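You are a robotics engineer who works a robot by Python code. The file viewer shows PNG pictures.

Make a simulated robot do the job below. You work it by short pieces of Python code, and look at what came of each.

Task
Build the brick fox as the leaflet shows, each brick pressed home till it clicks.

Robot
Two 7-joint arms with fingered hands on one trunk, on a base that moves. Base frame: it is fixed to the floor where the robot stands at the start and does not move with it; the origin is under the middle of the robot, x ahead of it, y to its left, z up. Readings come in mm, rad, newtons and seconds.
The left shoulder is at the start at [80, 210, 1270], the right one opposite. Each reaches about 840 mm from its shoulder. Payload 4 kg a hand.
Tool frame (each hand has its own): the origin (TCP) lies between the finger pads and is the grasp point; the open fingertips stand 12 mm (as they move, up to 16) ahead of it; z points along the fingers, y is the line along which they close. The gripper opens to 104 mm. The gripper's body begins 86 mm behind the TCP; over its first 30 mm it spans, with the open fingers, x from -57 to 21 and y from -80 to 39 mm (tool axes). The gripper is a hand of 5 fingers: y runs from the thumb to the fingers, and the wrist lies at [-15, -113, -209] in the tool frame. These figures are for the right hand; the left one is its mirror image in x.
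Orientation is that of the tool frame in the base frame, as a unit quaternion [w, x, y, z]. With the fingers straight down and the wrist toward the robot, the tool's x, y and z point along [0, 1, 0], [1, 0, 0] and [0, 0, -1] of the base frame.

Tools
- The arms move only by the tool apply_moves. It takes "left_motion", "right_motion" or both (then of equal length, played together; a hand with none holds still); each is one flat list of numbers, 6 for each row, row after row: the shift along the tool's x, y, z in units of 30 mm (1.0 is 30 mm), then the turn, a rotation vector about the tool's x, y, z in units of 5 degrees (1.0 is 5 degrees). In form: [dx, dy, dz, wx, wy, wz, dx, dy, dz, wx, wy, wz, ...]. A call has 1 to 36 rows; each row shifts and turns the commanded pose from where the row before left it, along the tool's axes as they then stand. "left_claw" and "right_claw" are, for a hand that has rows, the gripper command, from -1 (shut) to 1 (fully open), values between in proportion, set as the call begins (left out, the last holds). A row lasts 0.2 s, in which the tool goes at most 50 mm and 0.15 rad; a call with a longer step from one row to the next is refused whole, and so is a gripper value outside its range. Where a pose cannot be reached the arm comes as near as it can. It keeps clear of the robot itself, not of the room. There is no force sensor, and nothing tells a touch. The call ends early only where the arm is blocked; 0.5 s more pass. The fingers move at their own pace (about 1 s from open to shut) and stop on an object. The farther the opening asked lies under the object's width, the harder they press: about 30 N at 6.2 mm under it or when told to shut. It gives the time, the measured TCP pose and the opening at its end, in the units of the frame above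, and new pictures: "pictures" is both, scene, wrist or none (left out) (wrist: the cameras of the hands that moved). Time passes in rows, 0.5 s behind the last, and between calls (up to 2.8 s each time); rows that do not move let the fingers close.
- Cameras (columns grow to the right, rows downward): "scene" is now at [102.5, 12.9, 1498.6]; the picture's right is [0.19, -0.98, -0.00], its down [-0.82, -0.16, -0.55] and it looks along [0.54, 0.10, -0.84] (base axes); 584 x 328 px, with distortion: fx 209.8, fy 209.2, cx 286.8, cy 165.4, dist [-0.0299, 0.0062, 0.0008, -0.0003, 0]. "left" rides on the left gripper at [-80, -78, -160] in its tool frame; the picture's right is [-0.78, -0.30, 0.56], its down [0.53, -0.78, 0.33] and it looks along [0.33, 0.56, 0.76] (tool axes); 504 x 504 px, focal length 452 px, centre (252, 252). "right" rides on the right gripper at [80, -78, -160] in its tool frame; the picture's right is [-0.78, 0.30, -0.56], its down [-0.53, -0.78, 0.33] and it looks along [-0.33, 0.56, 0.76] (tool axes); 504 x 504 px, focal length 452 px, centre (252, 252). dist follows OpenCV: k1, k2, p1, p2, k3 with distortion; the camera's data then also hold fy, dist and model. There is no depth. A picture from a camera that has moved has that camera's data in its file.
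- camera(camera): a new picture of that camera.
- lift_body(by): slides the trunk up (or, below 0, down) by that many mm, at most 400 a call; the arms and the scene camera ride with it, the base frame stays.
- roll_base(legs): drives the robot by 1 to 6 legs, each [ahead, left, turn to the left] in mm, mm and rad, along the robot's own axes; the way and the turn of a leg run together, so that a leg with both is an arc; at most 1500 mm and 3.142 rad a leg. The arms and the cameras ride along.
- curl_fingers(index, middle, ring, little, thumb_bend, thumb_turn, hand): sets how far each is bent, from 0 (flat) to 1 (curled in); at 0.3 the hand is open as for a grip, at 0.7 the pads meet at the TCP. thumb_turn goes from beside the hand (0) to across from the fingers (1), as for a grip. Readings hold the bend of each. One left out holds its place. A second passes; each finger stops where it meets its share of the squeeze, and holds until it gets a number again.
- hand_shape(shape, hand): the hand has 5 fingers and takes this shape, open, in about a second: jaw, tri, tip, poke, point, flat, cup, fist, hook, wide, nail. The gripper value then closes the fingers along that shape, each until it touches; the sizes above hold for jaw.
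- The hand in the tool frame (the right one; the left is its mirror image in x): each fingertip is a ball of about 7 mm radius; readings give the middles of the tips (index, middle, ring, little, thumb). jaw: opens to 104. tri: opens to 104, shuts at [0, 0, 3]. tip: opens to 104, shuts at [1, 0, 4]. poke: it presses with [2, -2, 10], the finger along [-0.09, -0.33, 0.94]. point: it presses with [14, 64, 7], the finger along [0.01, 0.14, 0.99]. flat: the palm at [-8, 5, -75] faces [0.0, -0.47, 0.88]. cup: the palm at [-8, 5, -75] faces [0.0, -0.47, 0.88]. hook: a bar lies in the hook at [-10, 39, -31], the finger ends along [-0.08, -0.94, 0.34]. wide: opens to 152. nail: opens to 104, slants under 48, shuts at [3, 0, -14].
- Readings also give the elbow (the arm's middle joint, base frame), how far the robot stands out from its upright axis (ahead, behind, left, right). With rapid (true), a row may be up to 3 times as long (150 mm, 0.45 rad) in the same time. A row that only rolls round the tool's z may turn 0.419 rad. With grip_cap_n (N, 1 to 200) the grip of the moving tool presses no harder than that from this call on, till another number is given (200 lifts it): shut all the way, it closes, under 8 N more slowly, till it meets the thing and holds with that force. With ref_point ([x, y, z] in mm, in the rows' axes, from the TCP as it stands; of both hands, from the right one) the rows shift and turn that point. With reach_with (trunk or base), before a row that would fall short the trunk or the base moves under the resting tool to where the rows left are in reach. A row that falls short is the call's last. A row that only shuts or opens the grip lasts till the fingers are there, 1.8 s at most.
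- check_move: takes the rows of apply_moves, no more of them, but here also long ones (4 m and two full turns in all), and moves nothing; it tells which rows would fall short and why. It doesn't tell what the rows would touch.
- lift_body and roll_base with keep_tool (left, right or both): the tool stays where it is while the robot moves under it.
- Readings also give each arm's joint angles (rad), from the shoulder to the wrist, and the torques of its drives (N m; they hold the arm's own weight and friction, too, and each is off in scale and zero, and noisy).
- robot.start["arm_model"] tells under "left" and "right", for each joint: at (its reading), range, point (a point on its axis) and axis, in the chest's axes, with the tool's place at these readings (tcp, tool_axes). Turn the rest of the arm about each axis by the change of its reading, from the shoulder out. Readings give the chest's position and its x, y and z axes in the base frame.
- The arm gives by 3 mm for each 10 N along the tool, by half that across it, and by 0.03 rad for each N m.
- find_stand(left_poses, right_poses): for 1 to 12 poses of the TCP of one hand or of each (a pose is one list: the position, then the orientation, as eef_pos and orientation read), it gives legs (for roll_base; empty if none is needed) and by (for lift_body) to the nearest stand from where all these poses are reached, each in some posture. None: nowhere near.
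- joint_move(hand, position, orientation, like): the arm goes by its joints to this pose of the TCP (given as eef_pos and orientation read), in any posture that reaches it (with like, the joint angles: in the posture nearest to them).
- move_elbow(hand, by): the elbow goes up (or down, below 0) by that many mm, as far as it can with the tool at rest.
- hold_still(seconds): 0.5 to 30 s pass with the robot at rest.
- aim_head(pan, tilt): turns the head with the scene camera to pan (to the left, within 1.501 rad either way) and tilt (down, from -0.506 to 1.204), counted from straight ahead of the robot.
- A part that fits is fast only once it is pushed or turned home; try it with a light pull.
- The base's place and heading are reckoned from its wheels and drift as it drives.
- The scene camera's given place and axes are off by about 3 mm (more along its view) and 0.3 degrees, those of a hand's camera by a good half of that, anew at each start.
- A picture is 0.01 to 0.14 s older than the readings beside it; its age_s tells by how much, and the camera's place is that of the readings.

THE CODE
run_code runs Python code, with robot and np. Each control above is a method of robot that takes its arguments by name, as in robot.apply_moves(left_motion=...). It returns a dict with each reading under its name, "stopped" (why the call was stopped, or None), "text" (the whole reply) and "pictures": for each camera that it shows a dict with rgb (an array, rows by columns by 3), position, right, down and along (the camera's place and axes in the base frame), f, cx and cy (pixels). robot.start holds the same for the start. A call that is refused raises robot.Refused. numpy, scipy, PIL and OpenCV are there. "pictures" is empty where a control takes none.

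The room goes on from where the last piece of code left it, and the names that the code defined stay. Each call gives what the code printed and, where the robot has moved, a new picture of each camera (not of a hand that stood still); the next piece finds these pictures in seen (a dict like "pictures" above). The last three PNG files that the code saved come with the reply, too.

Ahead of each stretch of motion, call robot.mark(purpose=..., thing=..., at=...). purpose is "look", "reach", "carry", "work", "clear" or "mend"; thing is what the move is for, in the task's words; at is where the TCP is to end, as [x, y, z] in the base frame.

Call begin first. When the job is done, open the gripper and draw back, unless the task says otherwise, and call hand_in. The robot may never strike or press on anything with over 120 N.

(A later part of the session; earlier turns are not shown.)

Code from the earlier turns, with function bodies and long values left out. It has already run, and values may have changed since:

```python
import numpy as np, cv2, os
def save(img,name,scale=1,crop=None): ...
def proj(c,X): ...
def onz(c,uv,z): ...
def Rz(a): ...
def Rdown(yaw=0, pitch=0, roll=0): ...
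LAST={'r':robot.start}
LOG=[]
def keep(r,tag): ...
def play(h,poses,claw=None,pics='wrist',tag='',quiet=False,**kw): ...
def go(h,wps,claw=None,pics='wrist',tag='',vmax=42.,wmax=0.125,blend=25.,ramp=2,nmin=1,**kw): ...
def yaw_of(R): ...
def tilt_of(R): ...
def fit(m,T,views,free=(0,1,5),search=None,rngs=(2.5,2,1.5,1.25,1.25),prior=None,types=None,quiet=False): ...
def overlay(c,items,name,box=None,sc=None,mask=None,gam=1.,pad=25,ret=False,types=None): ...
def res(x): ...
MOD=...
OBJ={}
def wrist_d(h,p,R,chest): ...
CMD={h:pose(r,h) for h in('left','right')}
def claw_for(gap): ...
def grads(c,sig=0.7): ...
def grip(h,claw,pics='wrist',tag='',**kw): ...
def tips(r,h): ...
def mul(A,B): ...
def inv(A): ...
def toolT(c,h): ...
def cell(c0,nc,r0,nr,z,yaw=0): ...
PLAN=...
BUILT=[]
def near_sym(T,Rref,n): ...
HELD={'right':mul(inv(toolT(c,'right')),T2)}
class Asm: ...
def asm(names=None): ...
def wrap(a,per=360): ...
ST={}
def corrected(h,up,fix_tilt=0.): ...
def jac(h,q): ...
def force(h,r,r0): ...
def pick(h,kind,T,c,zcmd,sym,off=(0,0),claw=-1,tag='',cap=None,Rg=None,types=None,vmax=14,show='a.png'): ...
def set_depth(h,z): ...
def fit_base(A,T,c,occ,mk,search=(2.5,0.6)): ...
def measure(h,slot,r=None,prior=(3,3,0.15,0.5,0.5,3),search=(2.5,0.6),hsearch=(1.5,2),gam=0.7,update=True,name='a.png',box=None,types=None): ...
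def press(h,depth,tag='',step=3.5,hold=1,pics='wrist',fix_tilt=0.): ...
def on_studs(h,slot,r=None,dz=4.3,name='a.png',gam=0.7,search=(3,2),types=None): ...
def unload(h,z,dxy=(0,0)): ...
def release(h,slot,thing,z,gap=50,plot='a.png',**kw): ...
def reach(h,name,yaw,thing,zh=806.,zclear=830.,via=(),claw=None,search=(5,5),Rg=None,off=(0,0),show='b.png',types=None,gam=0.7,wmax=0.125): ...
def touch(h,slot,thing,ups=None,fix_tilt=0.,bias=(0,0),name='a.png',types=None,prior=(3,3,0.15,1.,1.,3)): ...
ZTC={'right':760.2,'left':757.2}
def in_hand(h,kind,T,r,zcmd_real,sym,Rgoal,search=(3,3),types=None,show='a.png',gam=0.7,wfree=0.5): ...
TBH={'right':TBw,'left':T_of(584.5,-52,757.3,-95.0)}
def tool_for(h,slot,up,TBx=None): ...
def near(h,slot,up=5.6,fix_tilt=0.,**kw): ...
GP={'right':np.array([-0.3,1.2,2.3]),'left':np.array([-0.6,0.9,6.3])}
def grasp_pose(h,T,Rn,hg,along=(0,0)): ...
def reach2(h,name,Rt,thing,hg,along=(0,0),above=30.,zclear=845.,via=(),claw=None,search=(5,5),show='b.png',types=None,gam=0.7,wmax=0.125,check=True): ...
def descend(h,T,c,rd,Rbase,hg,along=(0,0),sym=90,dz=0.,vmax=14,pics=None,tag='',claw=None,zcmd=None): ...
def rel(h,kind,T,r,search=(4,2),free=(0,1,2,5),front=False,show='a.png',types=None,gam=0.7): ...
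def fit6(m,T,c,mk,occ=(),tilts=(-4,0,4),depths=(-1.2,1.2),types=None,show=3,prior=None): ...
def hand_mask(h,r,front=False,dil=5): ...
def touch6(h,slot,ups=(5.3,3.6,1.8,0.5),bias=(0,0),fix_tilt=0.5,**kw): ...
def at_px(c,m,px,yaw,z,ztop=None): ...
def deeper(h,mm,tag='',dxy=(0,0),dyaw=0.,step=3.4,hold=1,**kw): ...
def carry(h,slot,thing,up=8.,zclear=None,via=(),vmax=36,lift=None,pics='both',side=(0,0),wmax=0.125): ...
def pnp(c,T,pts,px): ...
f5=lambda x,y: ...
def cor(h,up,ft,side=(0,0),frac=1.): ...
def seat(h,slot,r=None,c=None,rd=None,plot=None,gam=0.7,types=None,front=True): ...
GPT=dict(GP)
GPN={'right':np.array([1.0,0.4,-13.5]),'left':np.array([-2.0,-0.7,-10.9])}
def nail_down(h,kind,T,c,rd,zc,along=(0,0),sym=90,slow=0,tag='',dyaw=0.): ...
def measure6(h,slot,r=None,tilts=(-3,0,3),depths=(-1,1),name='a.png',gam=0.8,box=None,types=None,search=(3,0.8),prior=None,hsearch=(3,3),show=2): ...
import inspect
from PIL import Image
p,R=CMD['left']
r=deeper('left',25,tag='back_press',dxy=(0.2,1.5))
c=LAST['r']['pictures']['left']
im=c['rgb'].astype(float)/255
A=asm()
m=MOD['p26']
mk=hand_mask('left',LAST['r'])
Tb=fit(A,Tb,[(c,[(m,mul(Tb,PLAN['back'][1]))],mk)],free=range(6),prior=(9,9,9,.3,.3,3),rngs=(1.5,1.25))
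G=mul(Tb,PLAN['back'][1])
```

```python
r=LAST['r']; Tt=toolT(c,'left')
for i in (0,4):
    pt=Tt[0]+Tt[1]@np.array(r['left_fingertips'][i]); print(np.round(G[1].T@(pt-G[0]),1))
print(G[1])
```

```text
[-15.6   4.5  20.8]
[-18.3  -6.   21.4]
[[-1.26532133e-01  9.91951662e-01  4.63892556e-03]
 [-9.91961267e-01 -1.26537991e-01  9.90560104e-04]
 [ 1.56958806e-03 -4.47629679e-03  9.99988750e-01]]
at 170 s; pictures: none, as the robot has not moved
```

```python
r=deeper('left',5,tag='back_press2',dxy=(1.2,0.8))
seat('left','back',r,front=False,plot='a.png')
c=r['pictures']['left']; Tt=toolT(c,'left')
for i in (0,4):
    pt=Tt[0]+Tt[1]@np.array(r['left_fingertips'][i]); print(np.round(G[1].T@(pt-G[0]),1))
```

```text
left t 171.1 pos [580.3 -67.7 829.9] meas-cmd [ 1.7 -2.5 16.4] rot deg [-0.48 -0.74 -0.25] gap 0.2 stopped None
tips [[-5.1, 2.5, -15.9], [8.2, -1.9, -59.7], [24.8, -4.2, -65.2], [37.4, -6.2, -70.1], [-3.5, -8.6, -17.4]] bend [0.78, 1.0, 1.0, 1.0, 1.0, 1.0]
F [  9.3  -5.3 -34.7]
seat back dz scan -0.25 fit -0.19 score 4.79 | with tilt -0.10 [-0.22 -0.55] | base [576.48 -52.32 758.58] -97.21 [-0.01  0.22] s 3.80
[-14.8   2.7  19.7]
[-16.5  -8.4  20.8]
at 171 s; pictures: scene, a.png
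```

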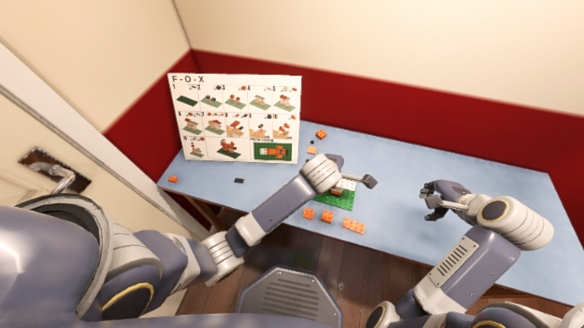

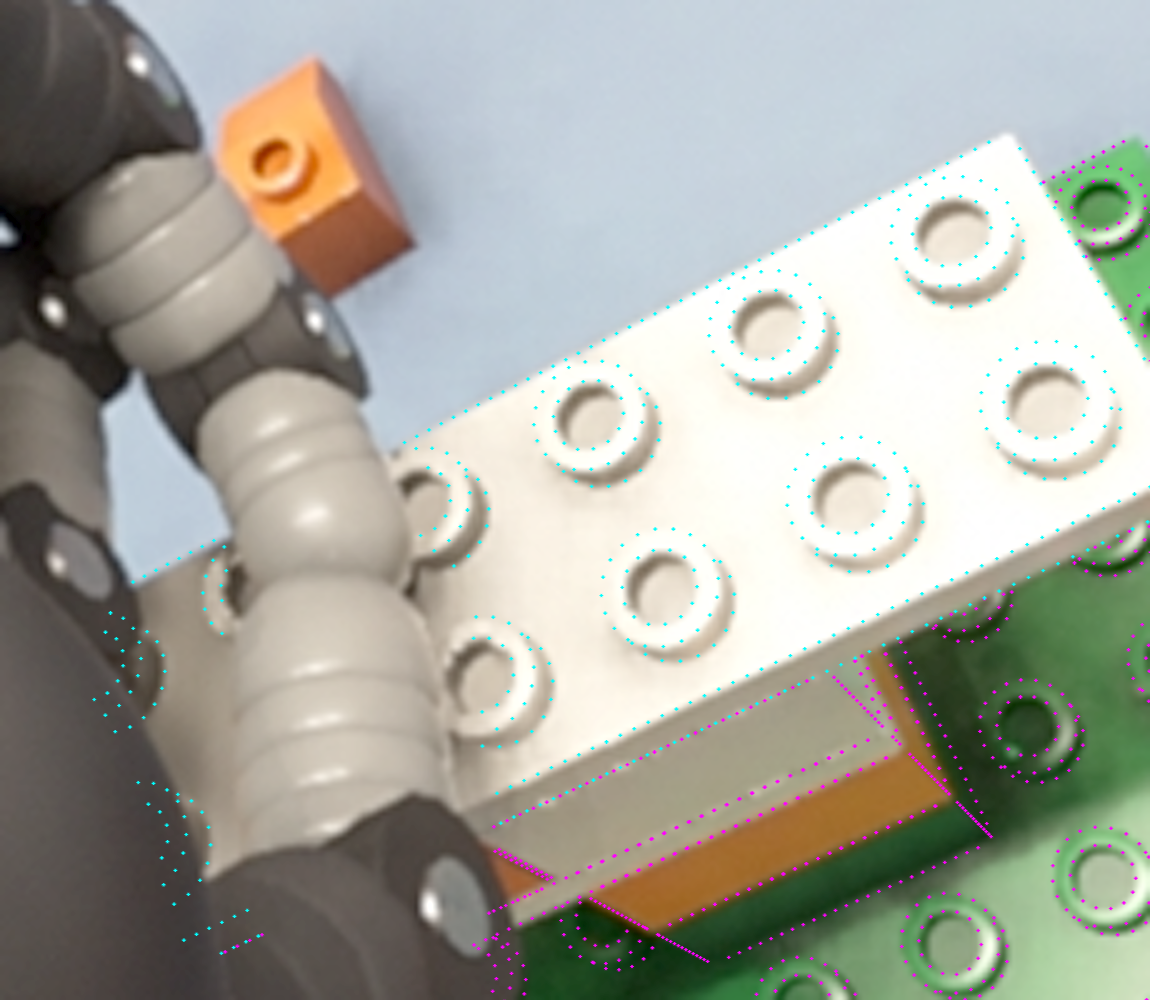

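```python
h='left'
p,R=CMD[h]
robot.mark(purpose='clear',thing='white 2x6 plate (back)',at=[520,240,865])
r=unload(h,846,dxy=(-1,-1))
BUILT.append('back')
p,R=CMD[h]
Rl=Rdown(-7)
print(np.round(Rl,3))
r=go(h,[(np.r_[p[:2],872],R),((545,100,885),R),((520,240,865),Rl)],claw=claw_for(42),pics='both',tag='left_park7',blend=20)
tips(r,h)
```

```text
[[ 0.122  0.993  0.   ]
 [ 0.993 -0.122  0.   ]
 [ 0.     0.    -1.   ]]
left t 175.0 pos [520.2 240.  865.1] meas-cmd [0.2 0.  0.1] rot deg [-0.   -0.   -0.06] gap 41.8 stopped None
tips [[-1.5, 27.7, -14.1], [8.3, -4.6, -46.7], [25.0, -6.0, -56.0], [37.1, -8.3, -61.9], [-0.3, -28.7, -15.1]] bend [0.63, 0.93, 0.95, 0.96, 0.41, 1.0]
at 175 s; pictures: scene, left
```

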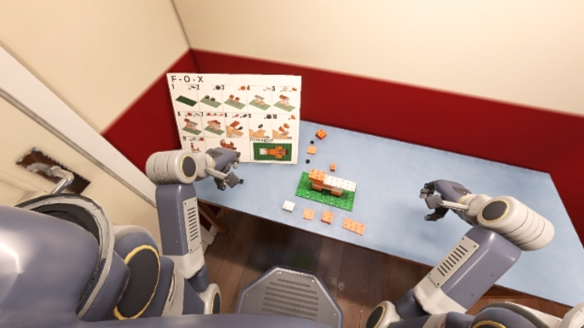

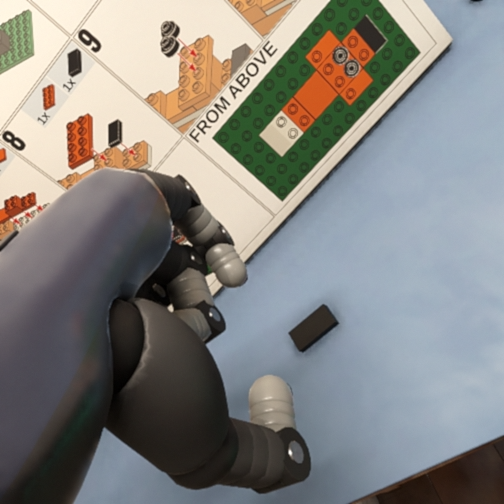

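```python
r=LAST['r']; cL=r['pictures']['left']
src=np.float32([[214,137],[355,-14],[421,53],[282,200]])
dst=np.float32([[100,100],[1060,100],[1060,580],[100,580]])
Hm=cv2.getPerspectiveTransform(src,dst)
Image.fromarray(cv2.warpPerspective(cL['rgb'],Hm,(1160,680),flags=cv2.INTER_CUBIC)).save('a.png')
m,T=OBJ['t12']; T=fit(m,(np.r_[T[0][:2],ZTC['left']],T[1]),[(cL,(),hand_mask('left',r))],search=(8,6)); OBJ['t12'][1]=T
overlay(cL,[(m,T)],'b.png',pad=40,gam=0.7)
print(ZTC, TBH, ST['TBleft'], ST['TBright'])
```

```text
fit [557.03 249.9  757.2 ] yaw -87.46 tilt [-0.  0.] n 114 med 0.23
{'right': 760.2, 'left': 757.2} {'right': (array([582. , -53.4, 760.2]), array([[-0.09410831,  0.99556196,  0.        ],
       [-0.99556196, -0.09410831,  0.        ],
       [ 0.        ,  0.        ,  1.        ]])), 'left': (array([578.02142517, -53.3258947 , 758.17651532]), array([[-0.12246668,  0.99247263,  0.        ],
       [-0.99247263, -0.12246668, -0.        ],
       [-0.        ,  0.        ,  1.        ]]))} (array([576.47849618, -52.32213321, 758.58221451]), array([[-0.12556444,  0.99208547,  0.        ],
       [-0.99208547, -0.12556444, -0.        ],
       [-0.        ,  0.        ,  1.        ]])) (array([581.66734215, -53.62816221, 760.77624545]), array([[-0.09472236,  0.99550373,  0.        ],
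       [-0.99550373, -0.09472236,  0.        ],
       [ 0.        ,  0.        ,  1.        ]]))
at 175 s; pictures: a.png, b.png
```

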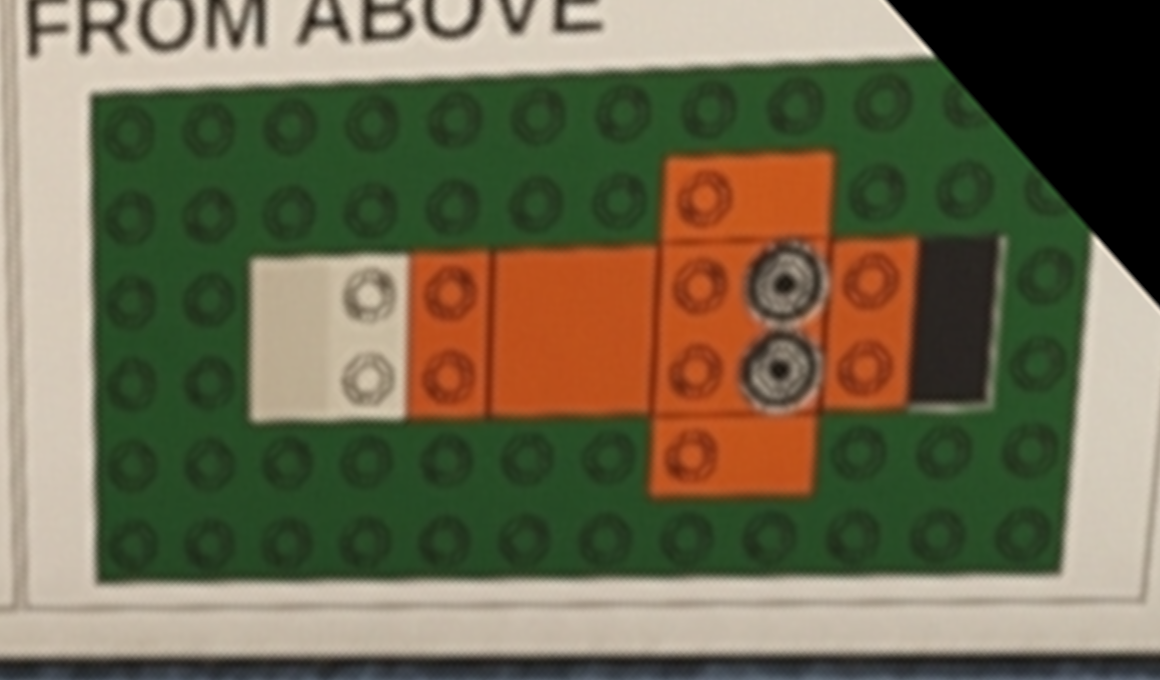

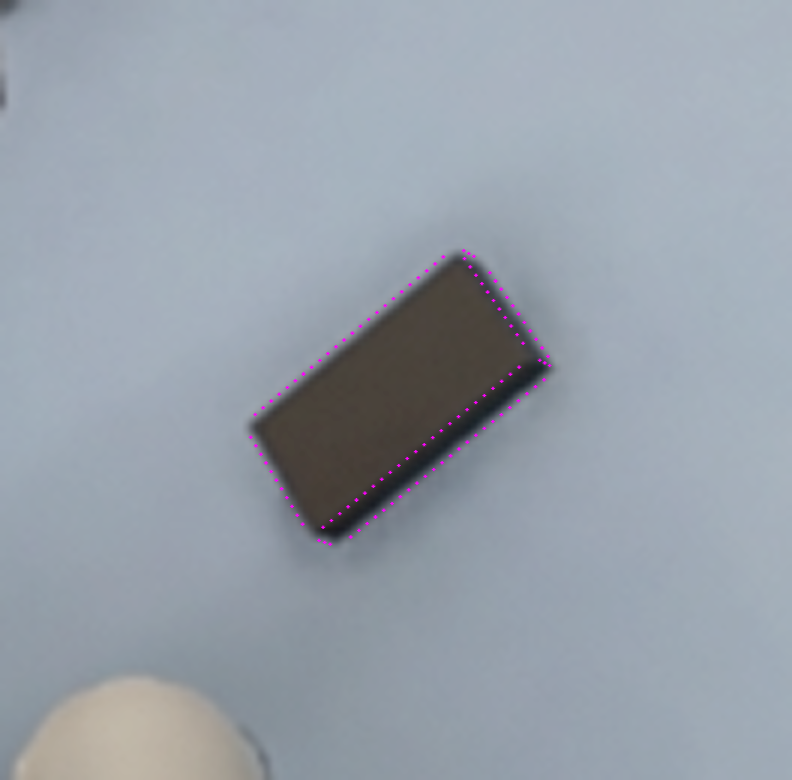

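```python
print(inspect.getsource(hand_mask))
for n in ['t22','e1','e2','s1','or_c','p24','s22']: print(n,np.round(OBJ[n][1][0],1),round(yaw_of(OBJ[n][1][1]),1),OBJ[n][0].h)
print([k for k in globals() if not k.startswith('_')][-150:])
```

```text
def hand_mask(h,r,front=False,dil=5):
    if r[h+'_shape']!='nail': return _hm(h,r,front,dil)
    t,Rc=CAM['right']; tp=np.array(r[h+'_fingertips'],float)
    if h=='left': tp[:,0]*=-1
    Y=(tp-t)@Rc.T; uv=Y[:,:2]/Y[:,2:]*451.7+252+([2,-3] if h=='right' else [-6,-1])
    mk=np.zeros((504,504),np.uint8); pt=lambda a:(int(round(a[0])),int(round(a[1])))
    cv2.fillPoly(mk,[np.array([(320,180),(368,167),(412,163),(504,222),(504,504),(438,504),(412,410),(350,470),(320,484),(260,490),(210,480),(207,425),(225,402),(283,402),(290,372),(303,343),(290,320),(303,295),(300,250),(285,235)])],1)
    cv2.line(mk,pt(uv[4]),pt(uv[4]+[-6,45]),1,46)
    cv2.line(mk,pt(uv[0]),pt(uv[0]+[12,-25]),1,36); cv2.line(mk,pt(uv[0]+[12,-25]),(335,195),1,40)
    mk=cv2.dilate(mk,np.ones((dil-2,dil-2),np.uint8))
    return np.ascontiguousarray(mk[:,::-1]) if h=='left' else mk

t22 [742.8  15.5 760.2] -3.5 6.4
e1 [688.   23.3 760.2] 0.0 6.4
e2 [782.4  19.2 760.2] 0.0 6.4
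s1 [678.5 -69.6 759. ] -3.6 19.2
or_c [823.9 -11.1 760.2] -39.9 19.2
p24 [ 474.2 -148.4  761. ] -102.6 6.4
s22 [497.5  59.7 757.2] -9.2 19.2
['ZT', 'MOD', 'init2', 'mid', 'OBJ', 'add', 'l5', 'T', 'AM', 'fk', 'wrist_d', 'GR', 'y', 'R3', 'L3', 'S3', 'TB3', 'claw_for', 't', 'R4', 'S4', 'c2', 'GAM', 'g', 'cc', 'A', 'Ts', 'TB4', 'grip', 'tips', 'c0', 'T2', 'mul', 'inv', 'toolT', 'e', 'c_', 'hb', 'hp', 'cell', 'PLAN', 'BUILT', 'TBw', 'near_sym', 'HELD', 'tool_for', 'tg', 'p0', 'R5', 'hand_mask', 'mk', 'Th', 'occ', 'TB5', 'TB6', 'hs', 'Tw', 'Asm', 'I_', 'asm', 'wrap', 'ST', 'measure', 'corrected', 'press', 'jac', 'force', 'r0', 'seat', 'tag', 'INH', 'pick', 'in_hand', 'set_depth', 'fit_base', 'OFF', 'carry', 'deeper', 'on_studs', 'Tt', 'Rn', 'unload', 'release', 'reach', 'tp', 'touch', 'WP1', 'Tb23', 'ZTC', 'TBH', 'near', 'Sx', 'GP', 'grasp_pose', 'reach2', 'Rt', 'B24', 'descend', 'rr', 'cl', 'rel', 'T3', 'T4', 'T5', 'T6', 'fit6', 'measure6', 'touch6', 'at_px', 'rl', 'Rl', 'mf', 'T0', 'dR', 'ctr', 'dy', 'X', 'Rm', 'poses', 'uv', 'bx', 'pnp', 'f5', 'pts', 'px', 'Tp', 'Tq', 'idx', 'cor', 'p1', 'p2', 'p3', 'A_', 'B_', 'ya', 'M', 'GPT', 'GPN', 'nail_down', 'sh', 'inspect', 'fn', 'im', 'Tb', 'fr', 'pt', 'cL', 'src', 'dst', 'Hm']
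at 175 s; pictures: none, as the robot has not moved
```

```python
out=[]
for i,e in enumerate(LOG):
    if e['cam']=='scene': continue
    c=e['c']; uv=proj(c,np.array([760.,40,760])); d=np.dot(np.array([760.,40,760])-c['position'],c['along'])
    if 30<uv[0]<480 and 30<uv[1]<480 and d>0: out.append(i); print(i,e['tag'],e['cam'],np.round(uv),round(d),np.round(c['position']))
for i,e in enumerate(LOG):
    if e['cam']=='left' and ('wp' in e['tag'] or 'back' in e['tag'] or 'belly' in e['tag']): print(i,e['tag'],np.round(e['r']['left_eef_pos'],1),e['r']['left_finger_gap'],e['r']['left_fingertips'][0],e['r']['left_fingertips'][4],e['r']['t'])
```

```text
2 start left [460. 186.] 471 [ 510.   87. 1216.]
27 blkR_hover right [202.  53.] 287 [515.  67. 956.]
28 blkR_press right [205.  56.] 281 [516.  66. 946.]
29 blkR_up right [199.  49.] 278 [520.  67. 950.]
30 blkR_touch right [199.  48.] 280 [515.  70. 945.]
31 blkR_press2 right [201.  50.] 278 [516.  72. 941.]
32 blkR_open right [204.  47.] 277 [516.  73. 942.]
47 legR_hover left [153. 209.] 351 [501. -92. 974.]
48 legR_near left [140. 208.] 349 [495. -95. 965.]
49 legR_touch left [140. 203.] 348 [493. -93. 963.]
50 legR_press left [136. 202.] 346 [492. -93. 958.]
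51 legR_open left [133. 201.] 342 [496. -95. 957.]
67 belly_hover right [149.  35.] 285 [524.  22. 980.]
68 belly_near right [130.  52.] 294 [514.  12. 979.]
69 belly_touch right [136.  51.] 292 [515.  12. 976.]
70 belly_press right [134.  50.] 291 [512.  10. 972.]
71 belly_press2 right [140.  38.] 282 [513.  11. 962.]
72 belly_open right [140.  36.] 283 [513.  12. 964.]
74 wb_hover right [112. 185.] 234 [631.  82. 967.]
75 wb_grip right [134. 160.] 211 [633.  83. 937.]
77 chest_hover right [105.  31.] 301 [505.   2. 995.]
86 body_hover left [200. 228.] 393 [ 487. -154.  973.]
87 body_level left [233. 210.] 393 [ 482. -180.  935.]
88 body_near left [207. 225.] 393 [ 484. -167.  953.]
89 body_touch left [196. 230.] 391 [ 483. -161.  956.]
90 body_touch2 left [195. 230.] 390 [ 485. -161.  956.]
91 body_press left [191. 231.] 387 [ 484. -162.  948.]
92 body_open left [189. 228.] 385 [ 485. -160.  949.]
94 b23_hover left [141. 108.] 402 [394. 144. 966.]
95 b23_grip left [113.  88.] 376 [396. 142. 934.]
97 rump_hover left [183. 229.] 387 [ 491.  -90. 1014.]
98 rump_touch left [180. 233.] 381 [ 491.  -84. 1008.]
99 rump_press left [177. 230.] 377 [ 489.  -82. 1002.]
100 rump_open left [173. 230.] 376 [ 491.  -84. 1002.]
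108 back_hover left [100. 266.] 389 [ 485. -150.  998.]
109 back_near left [ 90. 256.] 379 [ 492. -137. 1002.]
110 back_touch left [ 82. 253.] 373 [ 491. -132.  998.]
111 back_shut left [111. 249.] 380 [ 493. -115. 1012.]
112 back_press left [106. 248.] 371 [ 494. -112. 1002.]
113 back_press2 left [104. 247.] 372 [ 492. -112. 1001.]
102 wp2_hover [536.6 342.4 776.1] 58.4 [0.5, 35.9, -1.7] [0.6, -36.3, -5.7] 152.0
103 wp2_down [537.3 341.3 753. ] 42.1 [-1.5, 28.8, -13.7] [-1.0, -29.3, -14.9] 153.8
104 wp2_grip [536.8 339.4 751.5] 33.1 [-1.5, 21.9, -13.9] [-2.1, -24.6, -16.1] 154.5
105 wp2_grip2 [535.9 341.  752.6] 27.0 [-2.8, 20.0, -14.5] [-2.6, -22.2, -15.3] 155.7
106 wp2_lift [535.3 340.9 775. ] 26.5 [-2.0, 20.2, -13.4] [-2.6, -22.2, -15.3] 156.8
108 back_hover [572.4 -91.7 834.2] 26.5 [-3.3, 19.7, -14.0] [-0.8, -22.2, -14.7] 161.2
109 back_near [575.1 -85.9 832.5] 26.5 [-3.3, 19.7, -14.0] [-0.8, -22.2, -14.7] 162.0
110 back_touch [575.4 -86.2 828.3] 27.0 [-3.3, 19.7, -14.0] [-0.9, -23.0, -15.9] 163.2
111 back_shut [576.1 -68.7 842. ] 0.0 [-4.0, 4.4, -12.8] [-2.6, -7.3, -14.9] 168.0
112 back_press [578.9 -67.6 831.7] 0.0 [-5.1, 2.5, -15.9] [-2.4, -7.9, -17.1] 170.2
113 back_press2 [580.3 -67.7 829.9] 0.2 [-5.1, 2.5, -15.9] [-3.5, -8.6, -17.4] 171.1
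at 175 s; pictures: none, as the robot has not moved
```

```python
save(LOG[74]['c']['rgb'],'a.png',2)
ims=[LOG[i]['c']['rgb'][200:450,170:420] for i in (103,105,106,110)]
save(np.vstack([np.hstack(ims[:2]),np.hstack(ims[2:])]),'b.png',2.4)
save(LOG[97]['c']['rgb'],'c.png',2)
for i,e in enumerate(LOG):
    if e['cam']=='right' and ('wp' in e['tag'] or 'belly' in e['tag']): print(i,e['tag'],np.round(e['r']['right_eef_pos'],1),e['r']['right_finger_gap'],e['r']['right_fingertips'][0],e['r']['right_fingertips'][4],e['r']['t'])
```

```text
42 wp1_hover [ 648.5 -233.9  795.2] 50.3 [9.0, 31.8, 4.3] [0.3, -33.2, 3.2] 59.3
54 wp1_down [ 652.8 -239.1  771.4] 50.3 [9.0, 31.8, 4.3] [0.3, -33.2, 3.2] 78.1
55 wp1_grip [ 652.4 -239.   771.3] 39.8 [9.4, 22.7, 3.8] [-0.1, -31.0, 2.6] 78.9
56 wp1_grip2 [ 652.6 -239.1  773. ] 30.8 [8.4, 16.1, 3.9] [0.2, -32.7, 2.3] 79.6
57 wp1_grip3 [ 653.8 -239.1  774. ] 18.4 [9.8, 8.9, 3.9] [0.2, -28.6, 3.0] 80.6
58 wp1_down2 [ 643.8 -238.2  771.9] 42.7 [8.2, 27.7, 4.1] [0.2, -28.6, 3.0] 83.1
59 wp1_grip4 [ 643.5 -237.9  772.2] 30.1 [9.3, 19.8, 3.7] [-0.5, -26.4, 2.9] 83.8
60 wp1_lift [ 642.3 -237.7  789.3] 12.0 [8.6, 12.9, 3.6] [0.0, -15.0, 3.3] 85.5
65 wp1_lift2 [ 640.8 -239.4  768.7] 26.1 [2.8, 19.3, -14.0] [1.7, -22.6, -14.0] 92.1
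67 belly_hover [581.7 -53.4 808. ] 25.7 [1.6, 19.9, -13.2] [0.6, -22.3, -14.5] 95.5
68 belly_near [578.3 -53.7 805.8] 25.7 [1.6, 19.9, -13.2] [0.6, -22.3, -14.5] 96.5
69 belly_touch [580.4 -53.7 803.3] 25.9 [1.6, 19.9, -13.2] [0.6, -22.3, -14.5] 97.4
70 belly_press [580.9 -53.4 801.2] 26.7 [3.4, 20.5, -14.2] [0.9, -23.2, -14.9] 98.7
71 belly_press2 [579.6 -52.  790.3] 27.5 [2.9, 18.5, -17.1] [1.7, -20.7, -17.2] 99.7
72 belly_open [580.3 -52.3 791.6] 50.1 [1.7, 31.8, -11.7] [0.4, -33.5, -12.6] 101.9
at 175 s; pictures: a.png, b.png, c.png
```

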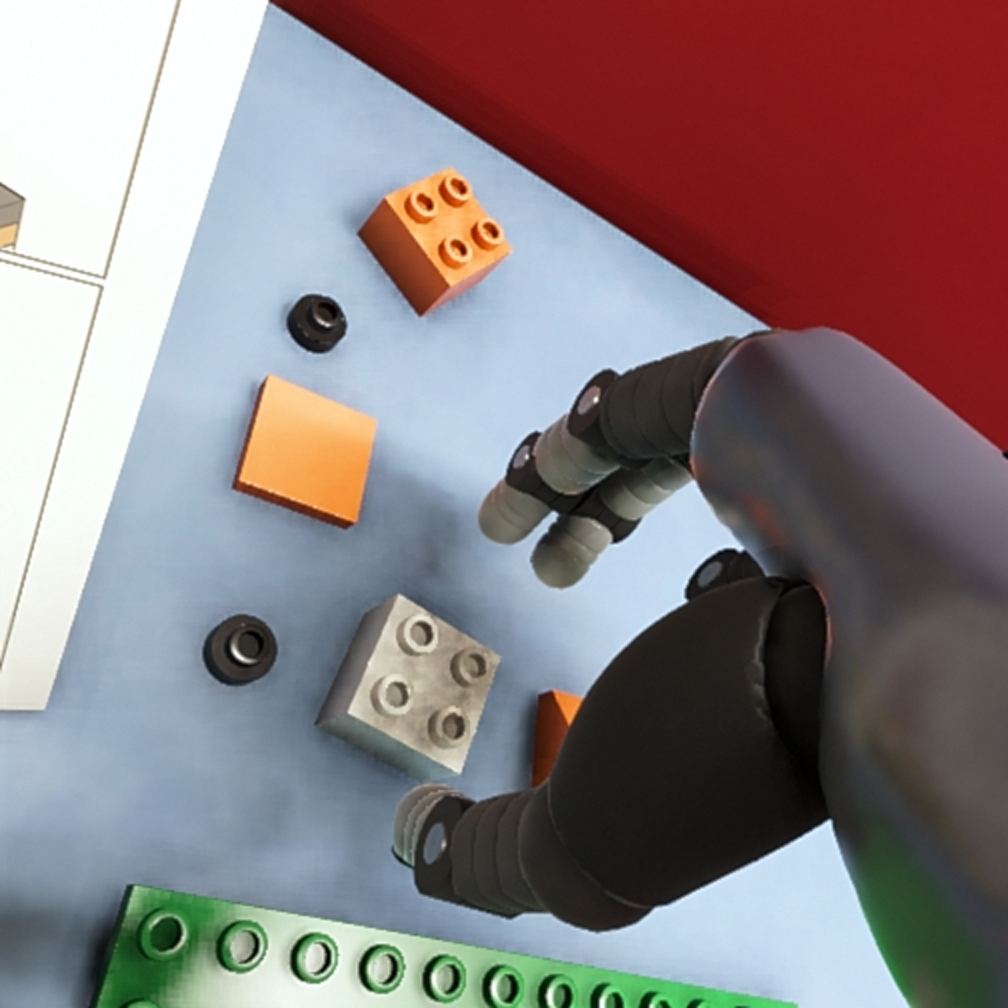

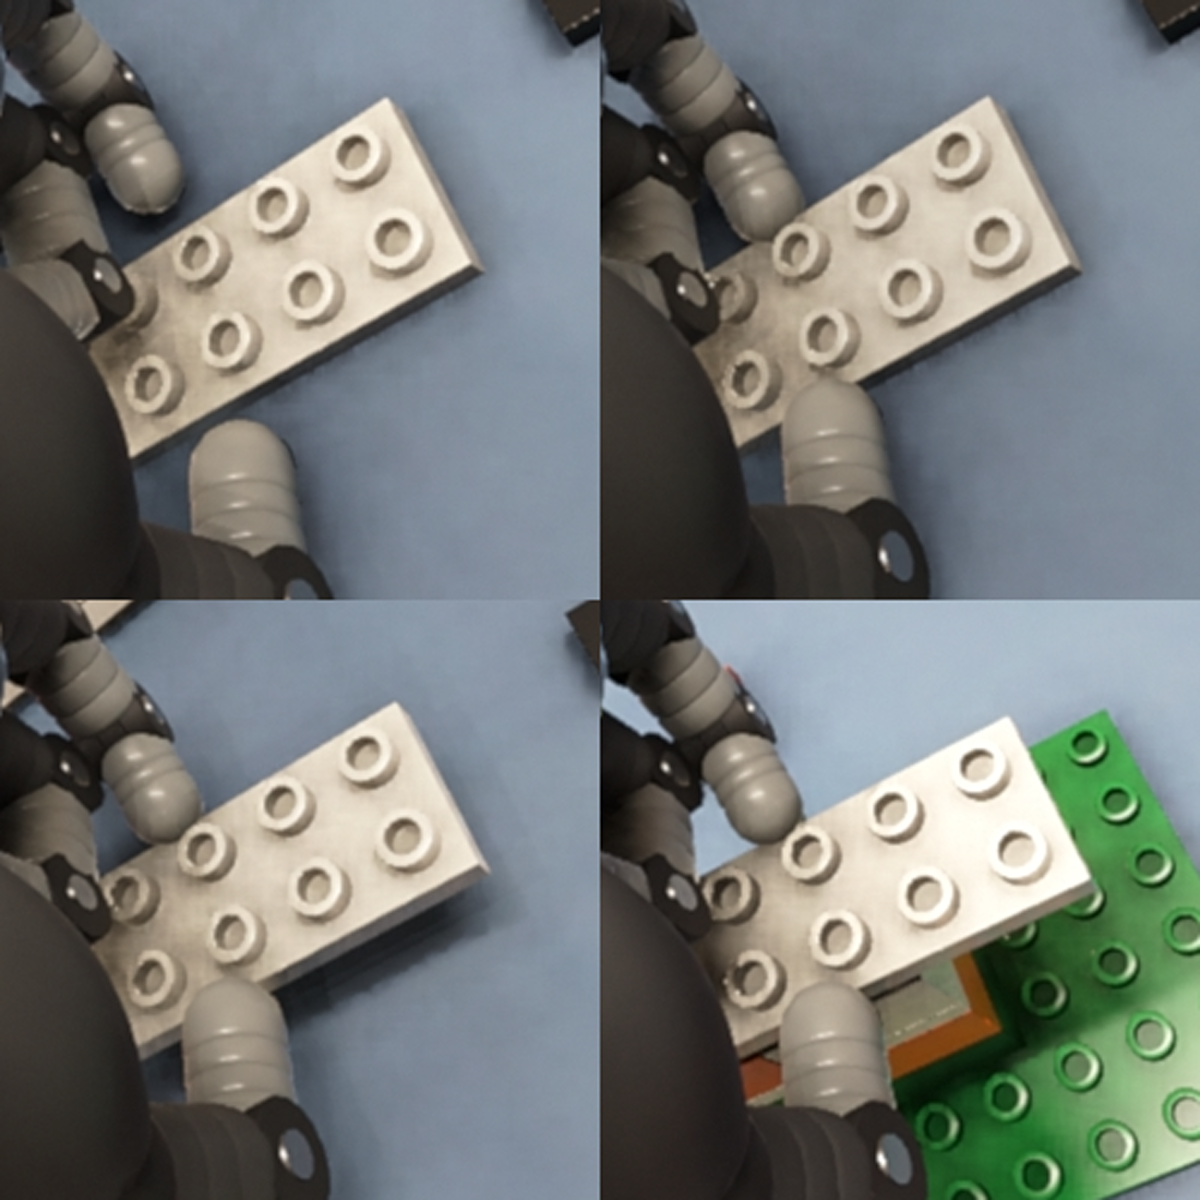

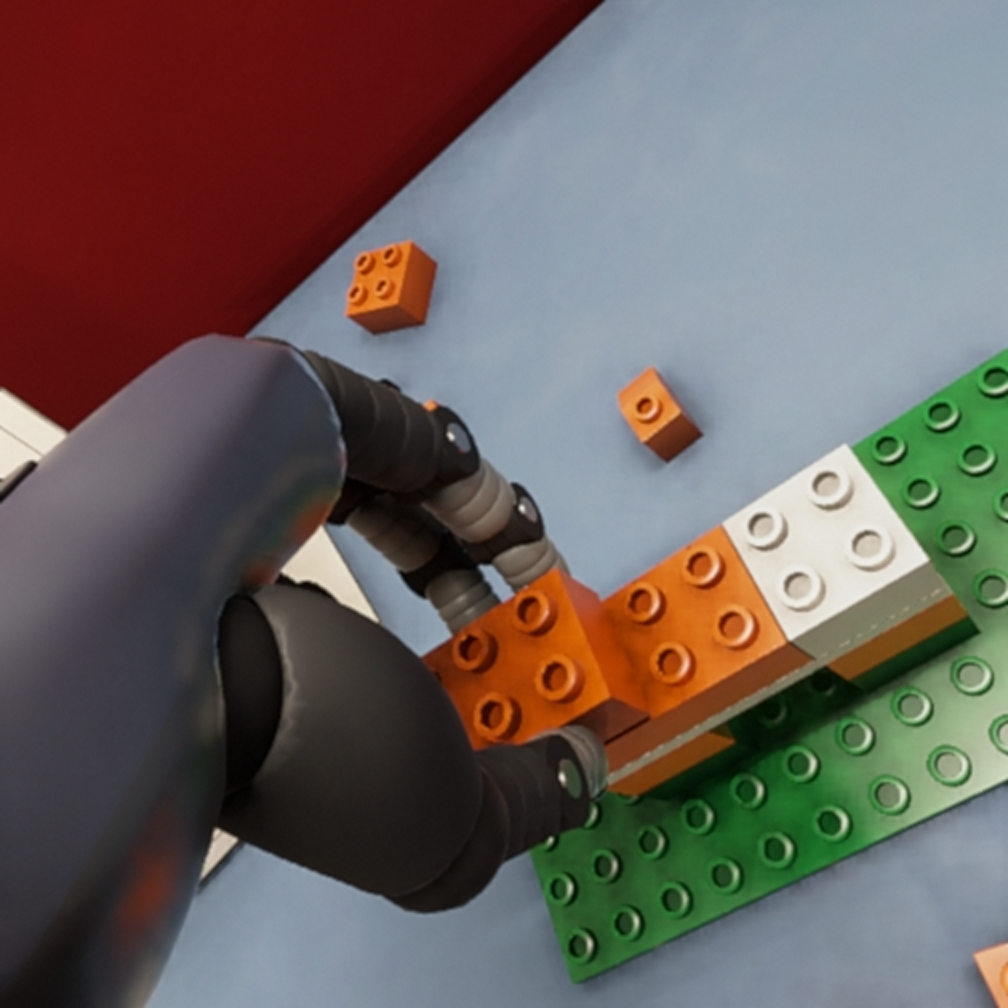

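```python
a=onz(cL,(452,46),757.5); b=onz(cL,(222,288),757.5); print(a,b)
top=np.array([809,80,1026.]); a3=np.r_[a[:2],758]; b3=np.r_[b[:2],758]
nL=np.cross(b3-a3,top-a3); nL/=np.linalg.norm(nL); 
if nL[0]>0: nL=-nL
LEAF=(a3,nL); print(nL)
def cam_clear(h,p,R):
    q=np.array(p)+R@np.array([80 if h=='right' else -80,-78,-160.]); return np.round(q),round(float((q-LEAF[0])@LEAF[1]),1)
for yw in(-3.5,-11.5,0,20): print(yw,cam_clear('right',(743,14,752),Rdown(yw)))
# camera body size from the scene picture
s=seen['scene']; save(s['rgb'],'a.png',8,(140,135,260,210))
```

```text
[663.61200376  61.33137829 757.5       ] [632.19246592 298.89535718 757.5       ]
[-0.86977213 -0.11503359  0.47985801]
-3.5 (array([670.,  99., 912.]), 64.0)
-11.5 (array([683., 108., 912.]), 52.1)
0 (array([665.,  94., 912.]), 68.9)
20 (array([642.,  62., 912.]), 92.3)
at 175 s; pictures: a.png
```

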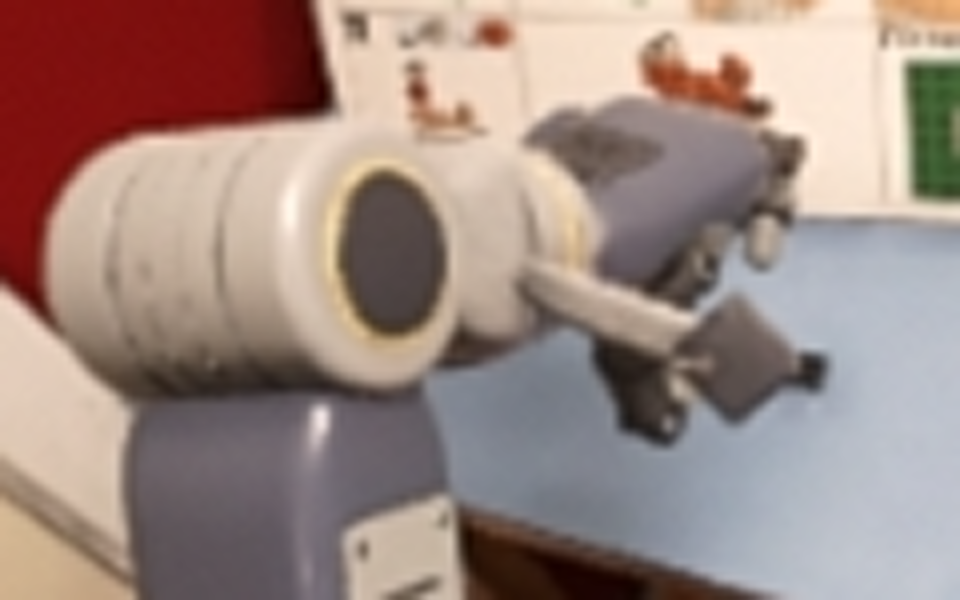

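```python
h='right'
TBH['right']=(np.array([581.3,-52.2,760.4]),Rz(-97.2)); ST['TBright']=(np.array([581.3,-52.2,760.5]),Rz(-97.2))
TBH['left']=(np.array([577.6,-52.3,758.4]),Rz(-97.2))
GP['right']=GPN['right']
Rt=Rdown(-11.5)
robot.mark(purpose='reach',thing='orange 2x2 tile',at=[743,14,753])
r=robot.hand_shape(shape='nail',hand='right'); keep(r,'r_nail')
r,c,T=reach2(h,'t22',Rt,'orange 2x2 tile',6,along=(0,-1.5),above=27,zclear=845,via=[((715,-140,865),Rdown(-8)),((741,5,835),Rt)],claw=claw_for(42))
rd=r; tips(r,h)
for n in('e1','e2'):
    OBJ[n][1]=fit(OBJ[n][0],OBJ[n][1],[(c,(),hand_mask(h,r))],free=(0,1),search=(4,0.01))
overlay(c,[tuple(OBJ[n]) for n in('t22','e1','e2')],'b.png',pad=30,gam=0.7)
```

```text
right t 179.4 pos [740.8  13.1 780.6] meas-cmd [-1.4 -0.   0.9] rot deg [ 0.15 -0.18  0.05] gap 42.5 stopped None
fit [743.58  16.72 760.2 ] yaw -3.43 tilt [-0.  0.] n 126 med 0.09
tips [[1.0, 28.3, -12.7], [-9.0, -4.6, -47.2], [-25.3, -7.3, -55.3], [-36.0, -8.3, -62.5], [2.4, -28.4, -14.7]] bend [0.63, 0.93, 0.95, 0.96, 0.41, 1.0]
fit [688.83  24.53 760.2 ] yaw 0.00 tilt [-0.  0.] n 105 med 0.26
fit [780.31  13.41 760.2 ] yaw 0.01 tilt [-0.  0.] n 103 med 0.14
at 179 s; pictures: scene, right, b.png
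```

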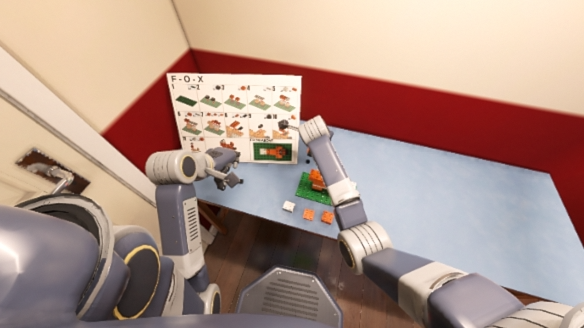

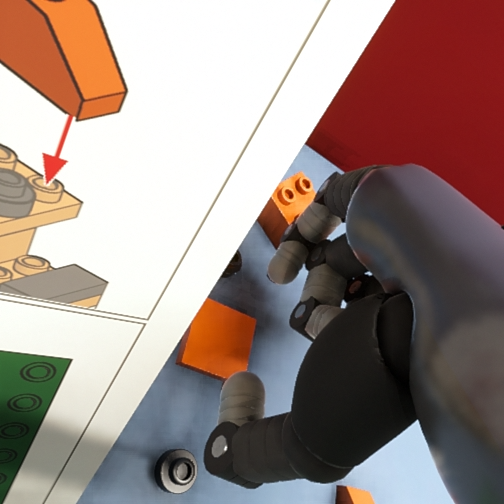

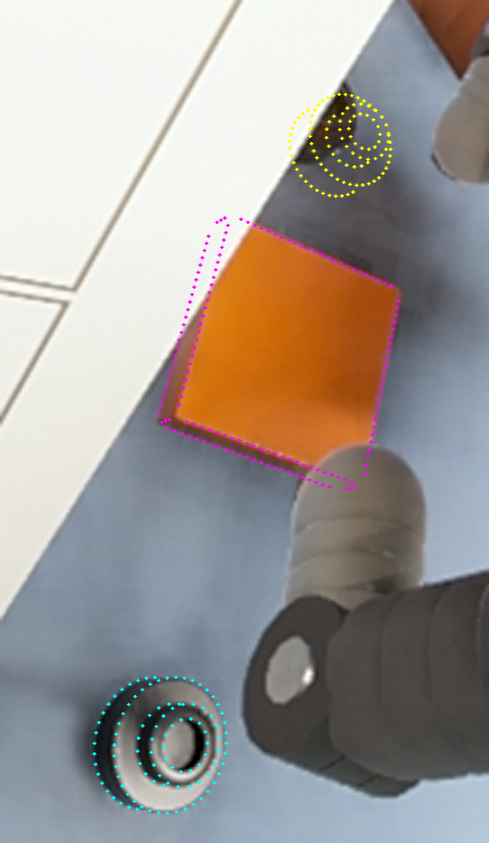

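```python
OBJ['e2'][1]=(np.array([783.2,20.4,760.2]),np.eye(3))
r=nail_down(h,'t22',T,c,rd,752.3,along=(0,-1.5),dyaw=-8,tag='t22')
c2=r['pictures'][h]
T2=fit(MOD['t22'],T,[(c2,(),hand_mask(h,r))],search=(2,2))
print('tile in tool',np.round(mul(inv(toolT(c2,h)),T2)[0],2))
overlay(c2,[(MOD['t22'],T2),tuple(OBJ['e1']),tuple(OBJ['e2'])],'b.png',pad=30,gam=0.7)
```

```text
to [741.4  13.2] 752.3 turn 0.11
right t 180.4 pos [741.7  12.4 758.2] meas-cmd [ 0.3 -0.8  5.9] rot deg [ 0.23 -0.1  -0.06] gap 42.4 stopped None
tips [[1.0, 28.3, -12.7], [-9.0, -4.6, -47.2], [-25.3, -7.3, -55.3], [-36.0, -8.3, -62.5], [0.8, -30.4, -14.8]] bend [0.63, 0.93, 0.95, 0.96, 0.41, 1.0]
F [ 2.7  1.  -5.9]
fit [743.91  17.52 760.2 ] yaw -3.53 tilt [-0.  0.] n 148 med 0.19
tile in tool [ 2.79 -0.83 -3.78]
at 180 s; pictures: scene, right, b.png
```

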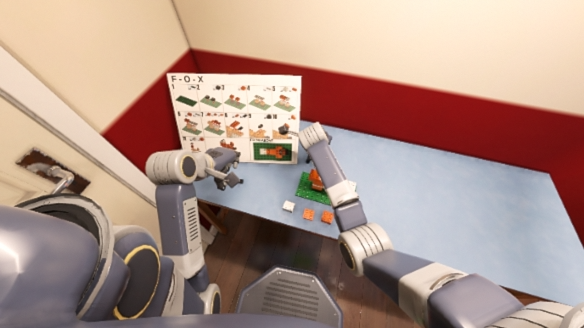

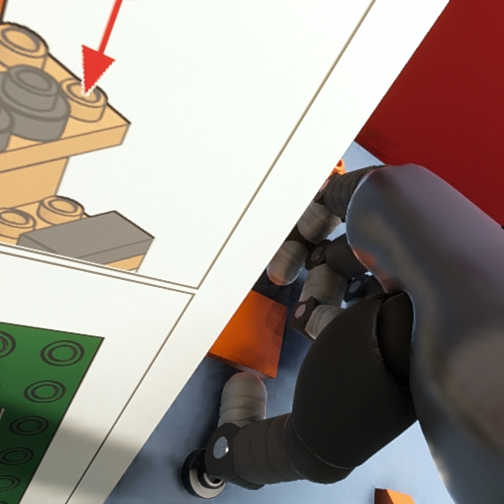

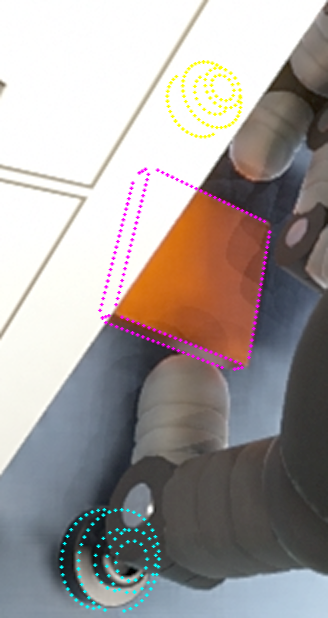

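```python
T=(T[0]*0.6+T2[0]*0.4,T[1])
Tt=toolT(c2,h); p,R=CMD[h]
hy=np.degrees(np.arctan2(Tt[1][1,1],Tt[1][0,1])); dy=wrap(yaw_of(T[1])-hy,90)+2; dR=Rz(dy)
tg=p+grasp_pose(h,T2,dR@Tt[1],6,(0.5,-8.0))-Tt[0]; print(np.round(tg,1),dy)
robot.mark(purpose='mend',thing='orange 2x2 tile',at=[tg[0],tg[1],753])
poses=[(np.r_[p[:2],762],R),(np.r_[(p[:2]+tg[:2])/2,764],Rz(dy/2)@R),(np.r_[tg[:2],763],dR@R),(np.r_[tg[:2],758],dR@R),(np.r_[tg[:2],754.5],dR@R),(np.r_[tg[:2],752.3],dR@R)]
r=play(h,poses,tag='t22_down2'); tips(r,h); print('F',force(h,r,rd))
c2=r['pictures'][h]
T2=fit(MOD['t22'],T2,[(c2,(),hand_mask(h,r))],search=(2,2))
print('tile in tool',np.round(mul(inv(toolT(c2,h)),T2)[0],2))
OBJ['e1'][1]=fit(OBJ['e1'][0],OBJ['e1'][1],[(c2,(),hand_mask(h,r))],free=(0,1),search=(4,0.01))
overlay(c2,[(MOD['t22'],T2),tuple(OBJ['e1']),tuple(OBJ['e2'])],'b.png',pad=30,gam=0.7)
```

```text
[740.7   7.1 748.6] 9.998445000669676
right t 181.9 pos [740.9   7.5 753.9] meas-cmd [0.2 0.4 1.6] rot deg [-0.25 -0.4  -0.23] gap 41.8 stopped None
tips [[1.3, 27.5, -14.0], [-9.0, -4.6, -47.2], [-25.3, -7.3, -55.3], [-36.0, -8.3, -62.5], [1.5, -28.8, -15.2]] bend [0.63, 0.93, 0.95, 0.96, 0.42, 1.0]
F [ 2.1  1.9 -4.2]
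fit [742.65  16.19 760.2 ] yaw -3.54 tilt [-0.  0.] n 152 med 0.16
tile in tool [ 8.21  1.96 -5.54]
fit [687.13  24.82 760.2 ] yaw 0.01 tilt [-0.  0.] n 105 med 0.27
at 182 s; pictures: scene, right, b.png
```

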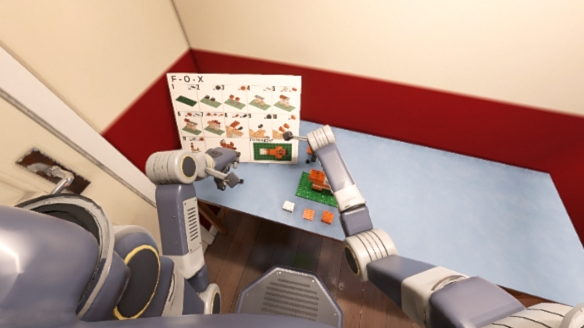

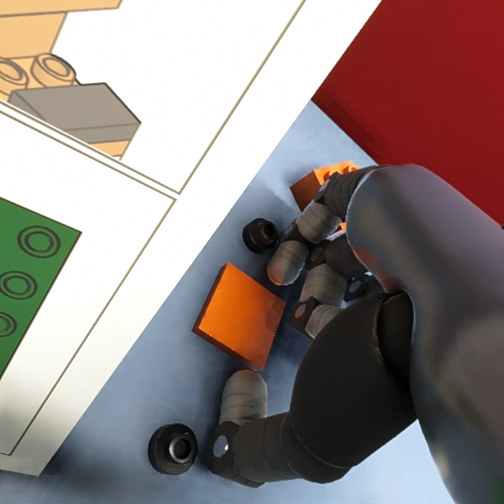

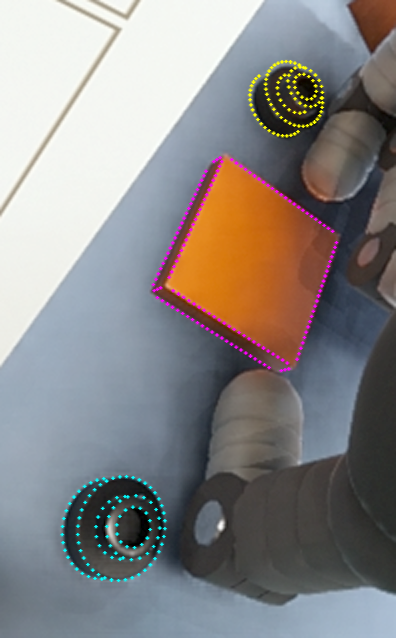

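```python
robot.mark(purpose='reach',thing='orange 2x2 tile',at=CMD[h][0].tolist())
r=play(h,[CMD[h]]*5,claw=-1,tag='t22_grip',grip_cap_n=5); tips(r,h)
c2=r['pictures'][h]; mf=hand_mask(h,r,True)
T3=fit(MOD['t22'],T2,[(c2,(),mf)],search=(3,4))
T4=fit6(MOD['t22'],T3,c2,mf,tilts=(-3,0,3),depths=(-1,1),show=2)
print('tile in tool',np.round(mul(inv(toolT(c2,h)),T3)[0],2),np.round(mul(inv(toolT(c2,h)),T4)[0],2))
overlay(c2,[(MOD['t22'],T4)],'b.png',pad=40,gam=0.7)
```

```text
right t 183.8 pos [740.5   9.  753.4] meas-cmd [-0.2  1.9  1.1] rot deg [-0.24 -0.08 -0.07] gap 27.9 stopped None
tips [[2.0, 19.7, -13.9], [-8.6, -3.1, -55.6], [-25.0, -7.7, -61.7], [-35.9, -6.9, -68.3], [1.5, -21.5, -15.7]] bend [0.71, 0.99, 1.0, 1.0, 0.5, 1.0]
fit [744.42  17.47 760.2 ] yaw -2.77 tilt [-0.  0.] n 114 med 0.12
  s 4.99 [744.63  17.33 760.06] yaw -2.51 tilt [-0.67 -0.69]
  s 4.99 [744.63  17.33 760.06] yaw -2.51 tilt [-0.68 -0.69]
tile in tool [ 8.3   1.87 -6.72] [ 8.16  2.09 -6.57]
at 184 s; pictures: scene, right, b.png
```

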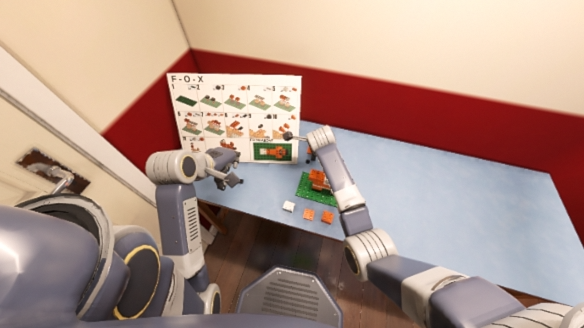

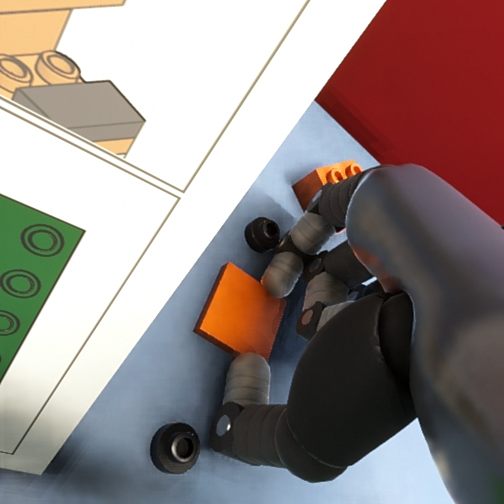

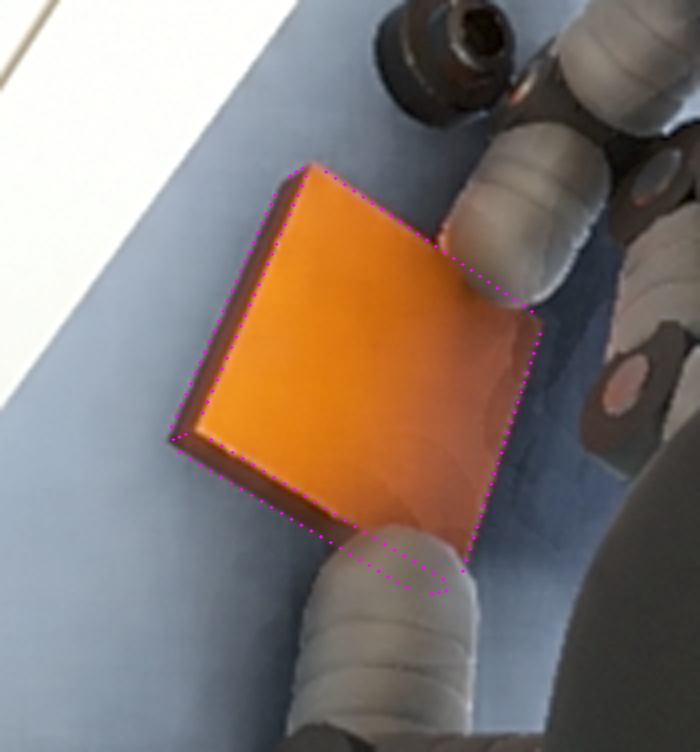

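```python
HELD[h]=mul(inv(toolT(c2,h)),T4)
p,R=CMD[h]
robot.mark(purpose='carry',thing='orange 2x2 tile',at=[581,-58,832])
r=play(h,[(p+[0,0,z],R) for z in(4,12,20,28,36)],tag='t22_lift'); tips(r,h)
c2=r['pictures'][h]; mf=hand_mask(h,r,True); Tt=toolT(c2,h)
T3=fit(MOD['t22'],mul(Tt,HELD[h]),[(c2,(),mf)],search=(3,4))
T4=fit6(MOD['t22'],T3,c2,mf,tilts=(-8,0,8),depths=(-1,1),show=3)
print('tile in tool',np.round(mul(inv(Tt),T4)[0],2))
overlay(c2,[(MOD['t22'],T4)],'b.png',pad=40,gam=0.7)
```

```text
right t 185.2 pos [739.5   7.  788.4] meas-cmd [-1.2 -0.1  0.1] rot deg [-0.25 -0.24 -0.07] gap 27.5 stopped None
tips [[2.0, 21.0, -14.0], [-7.8, -2.9, -57.5], [-25.4, -6.3, -64.8], [-37.3, -5.1, -69.2], [1.5, -21.5, -15.7]] bend [0.71, 1.0, 1.0, 1.0, 0.5, 1.0]
fit [741.63  16.82 796.1 ] yaw -2.61 tilt [-0.63 -0.68] n 115 med 0.28
  s 5.23 [742.36  15.98 794.73] yaw -2.70 tilt [-3.81 -0.32]
  s 5.23 [742.36  15.98 794.73] yaw -2.70 tilt [-3.81 -0.33]
  s 5.23 [742.37  15.98 794.73] yaw -2.70 tilt [-3.81 -0.33]
tile in tool [ 8.1   2.22 -5.2 ]
at 185 s; pictures: scene, right, b.png
```

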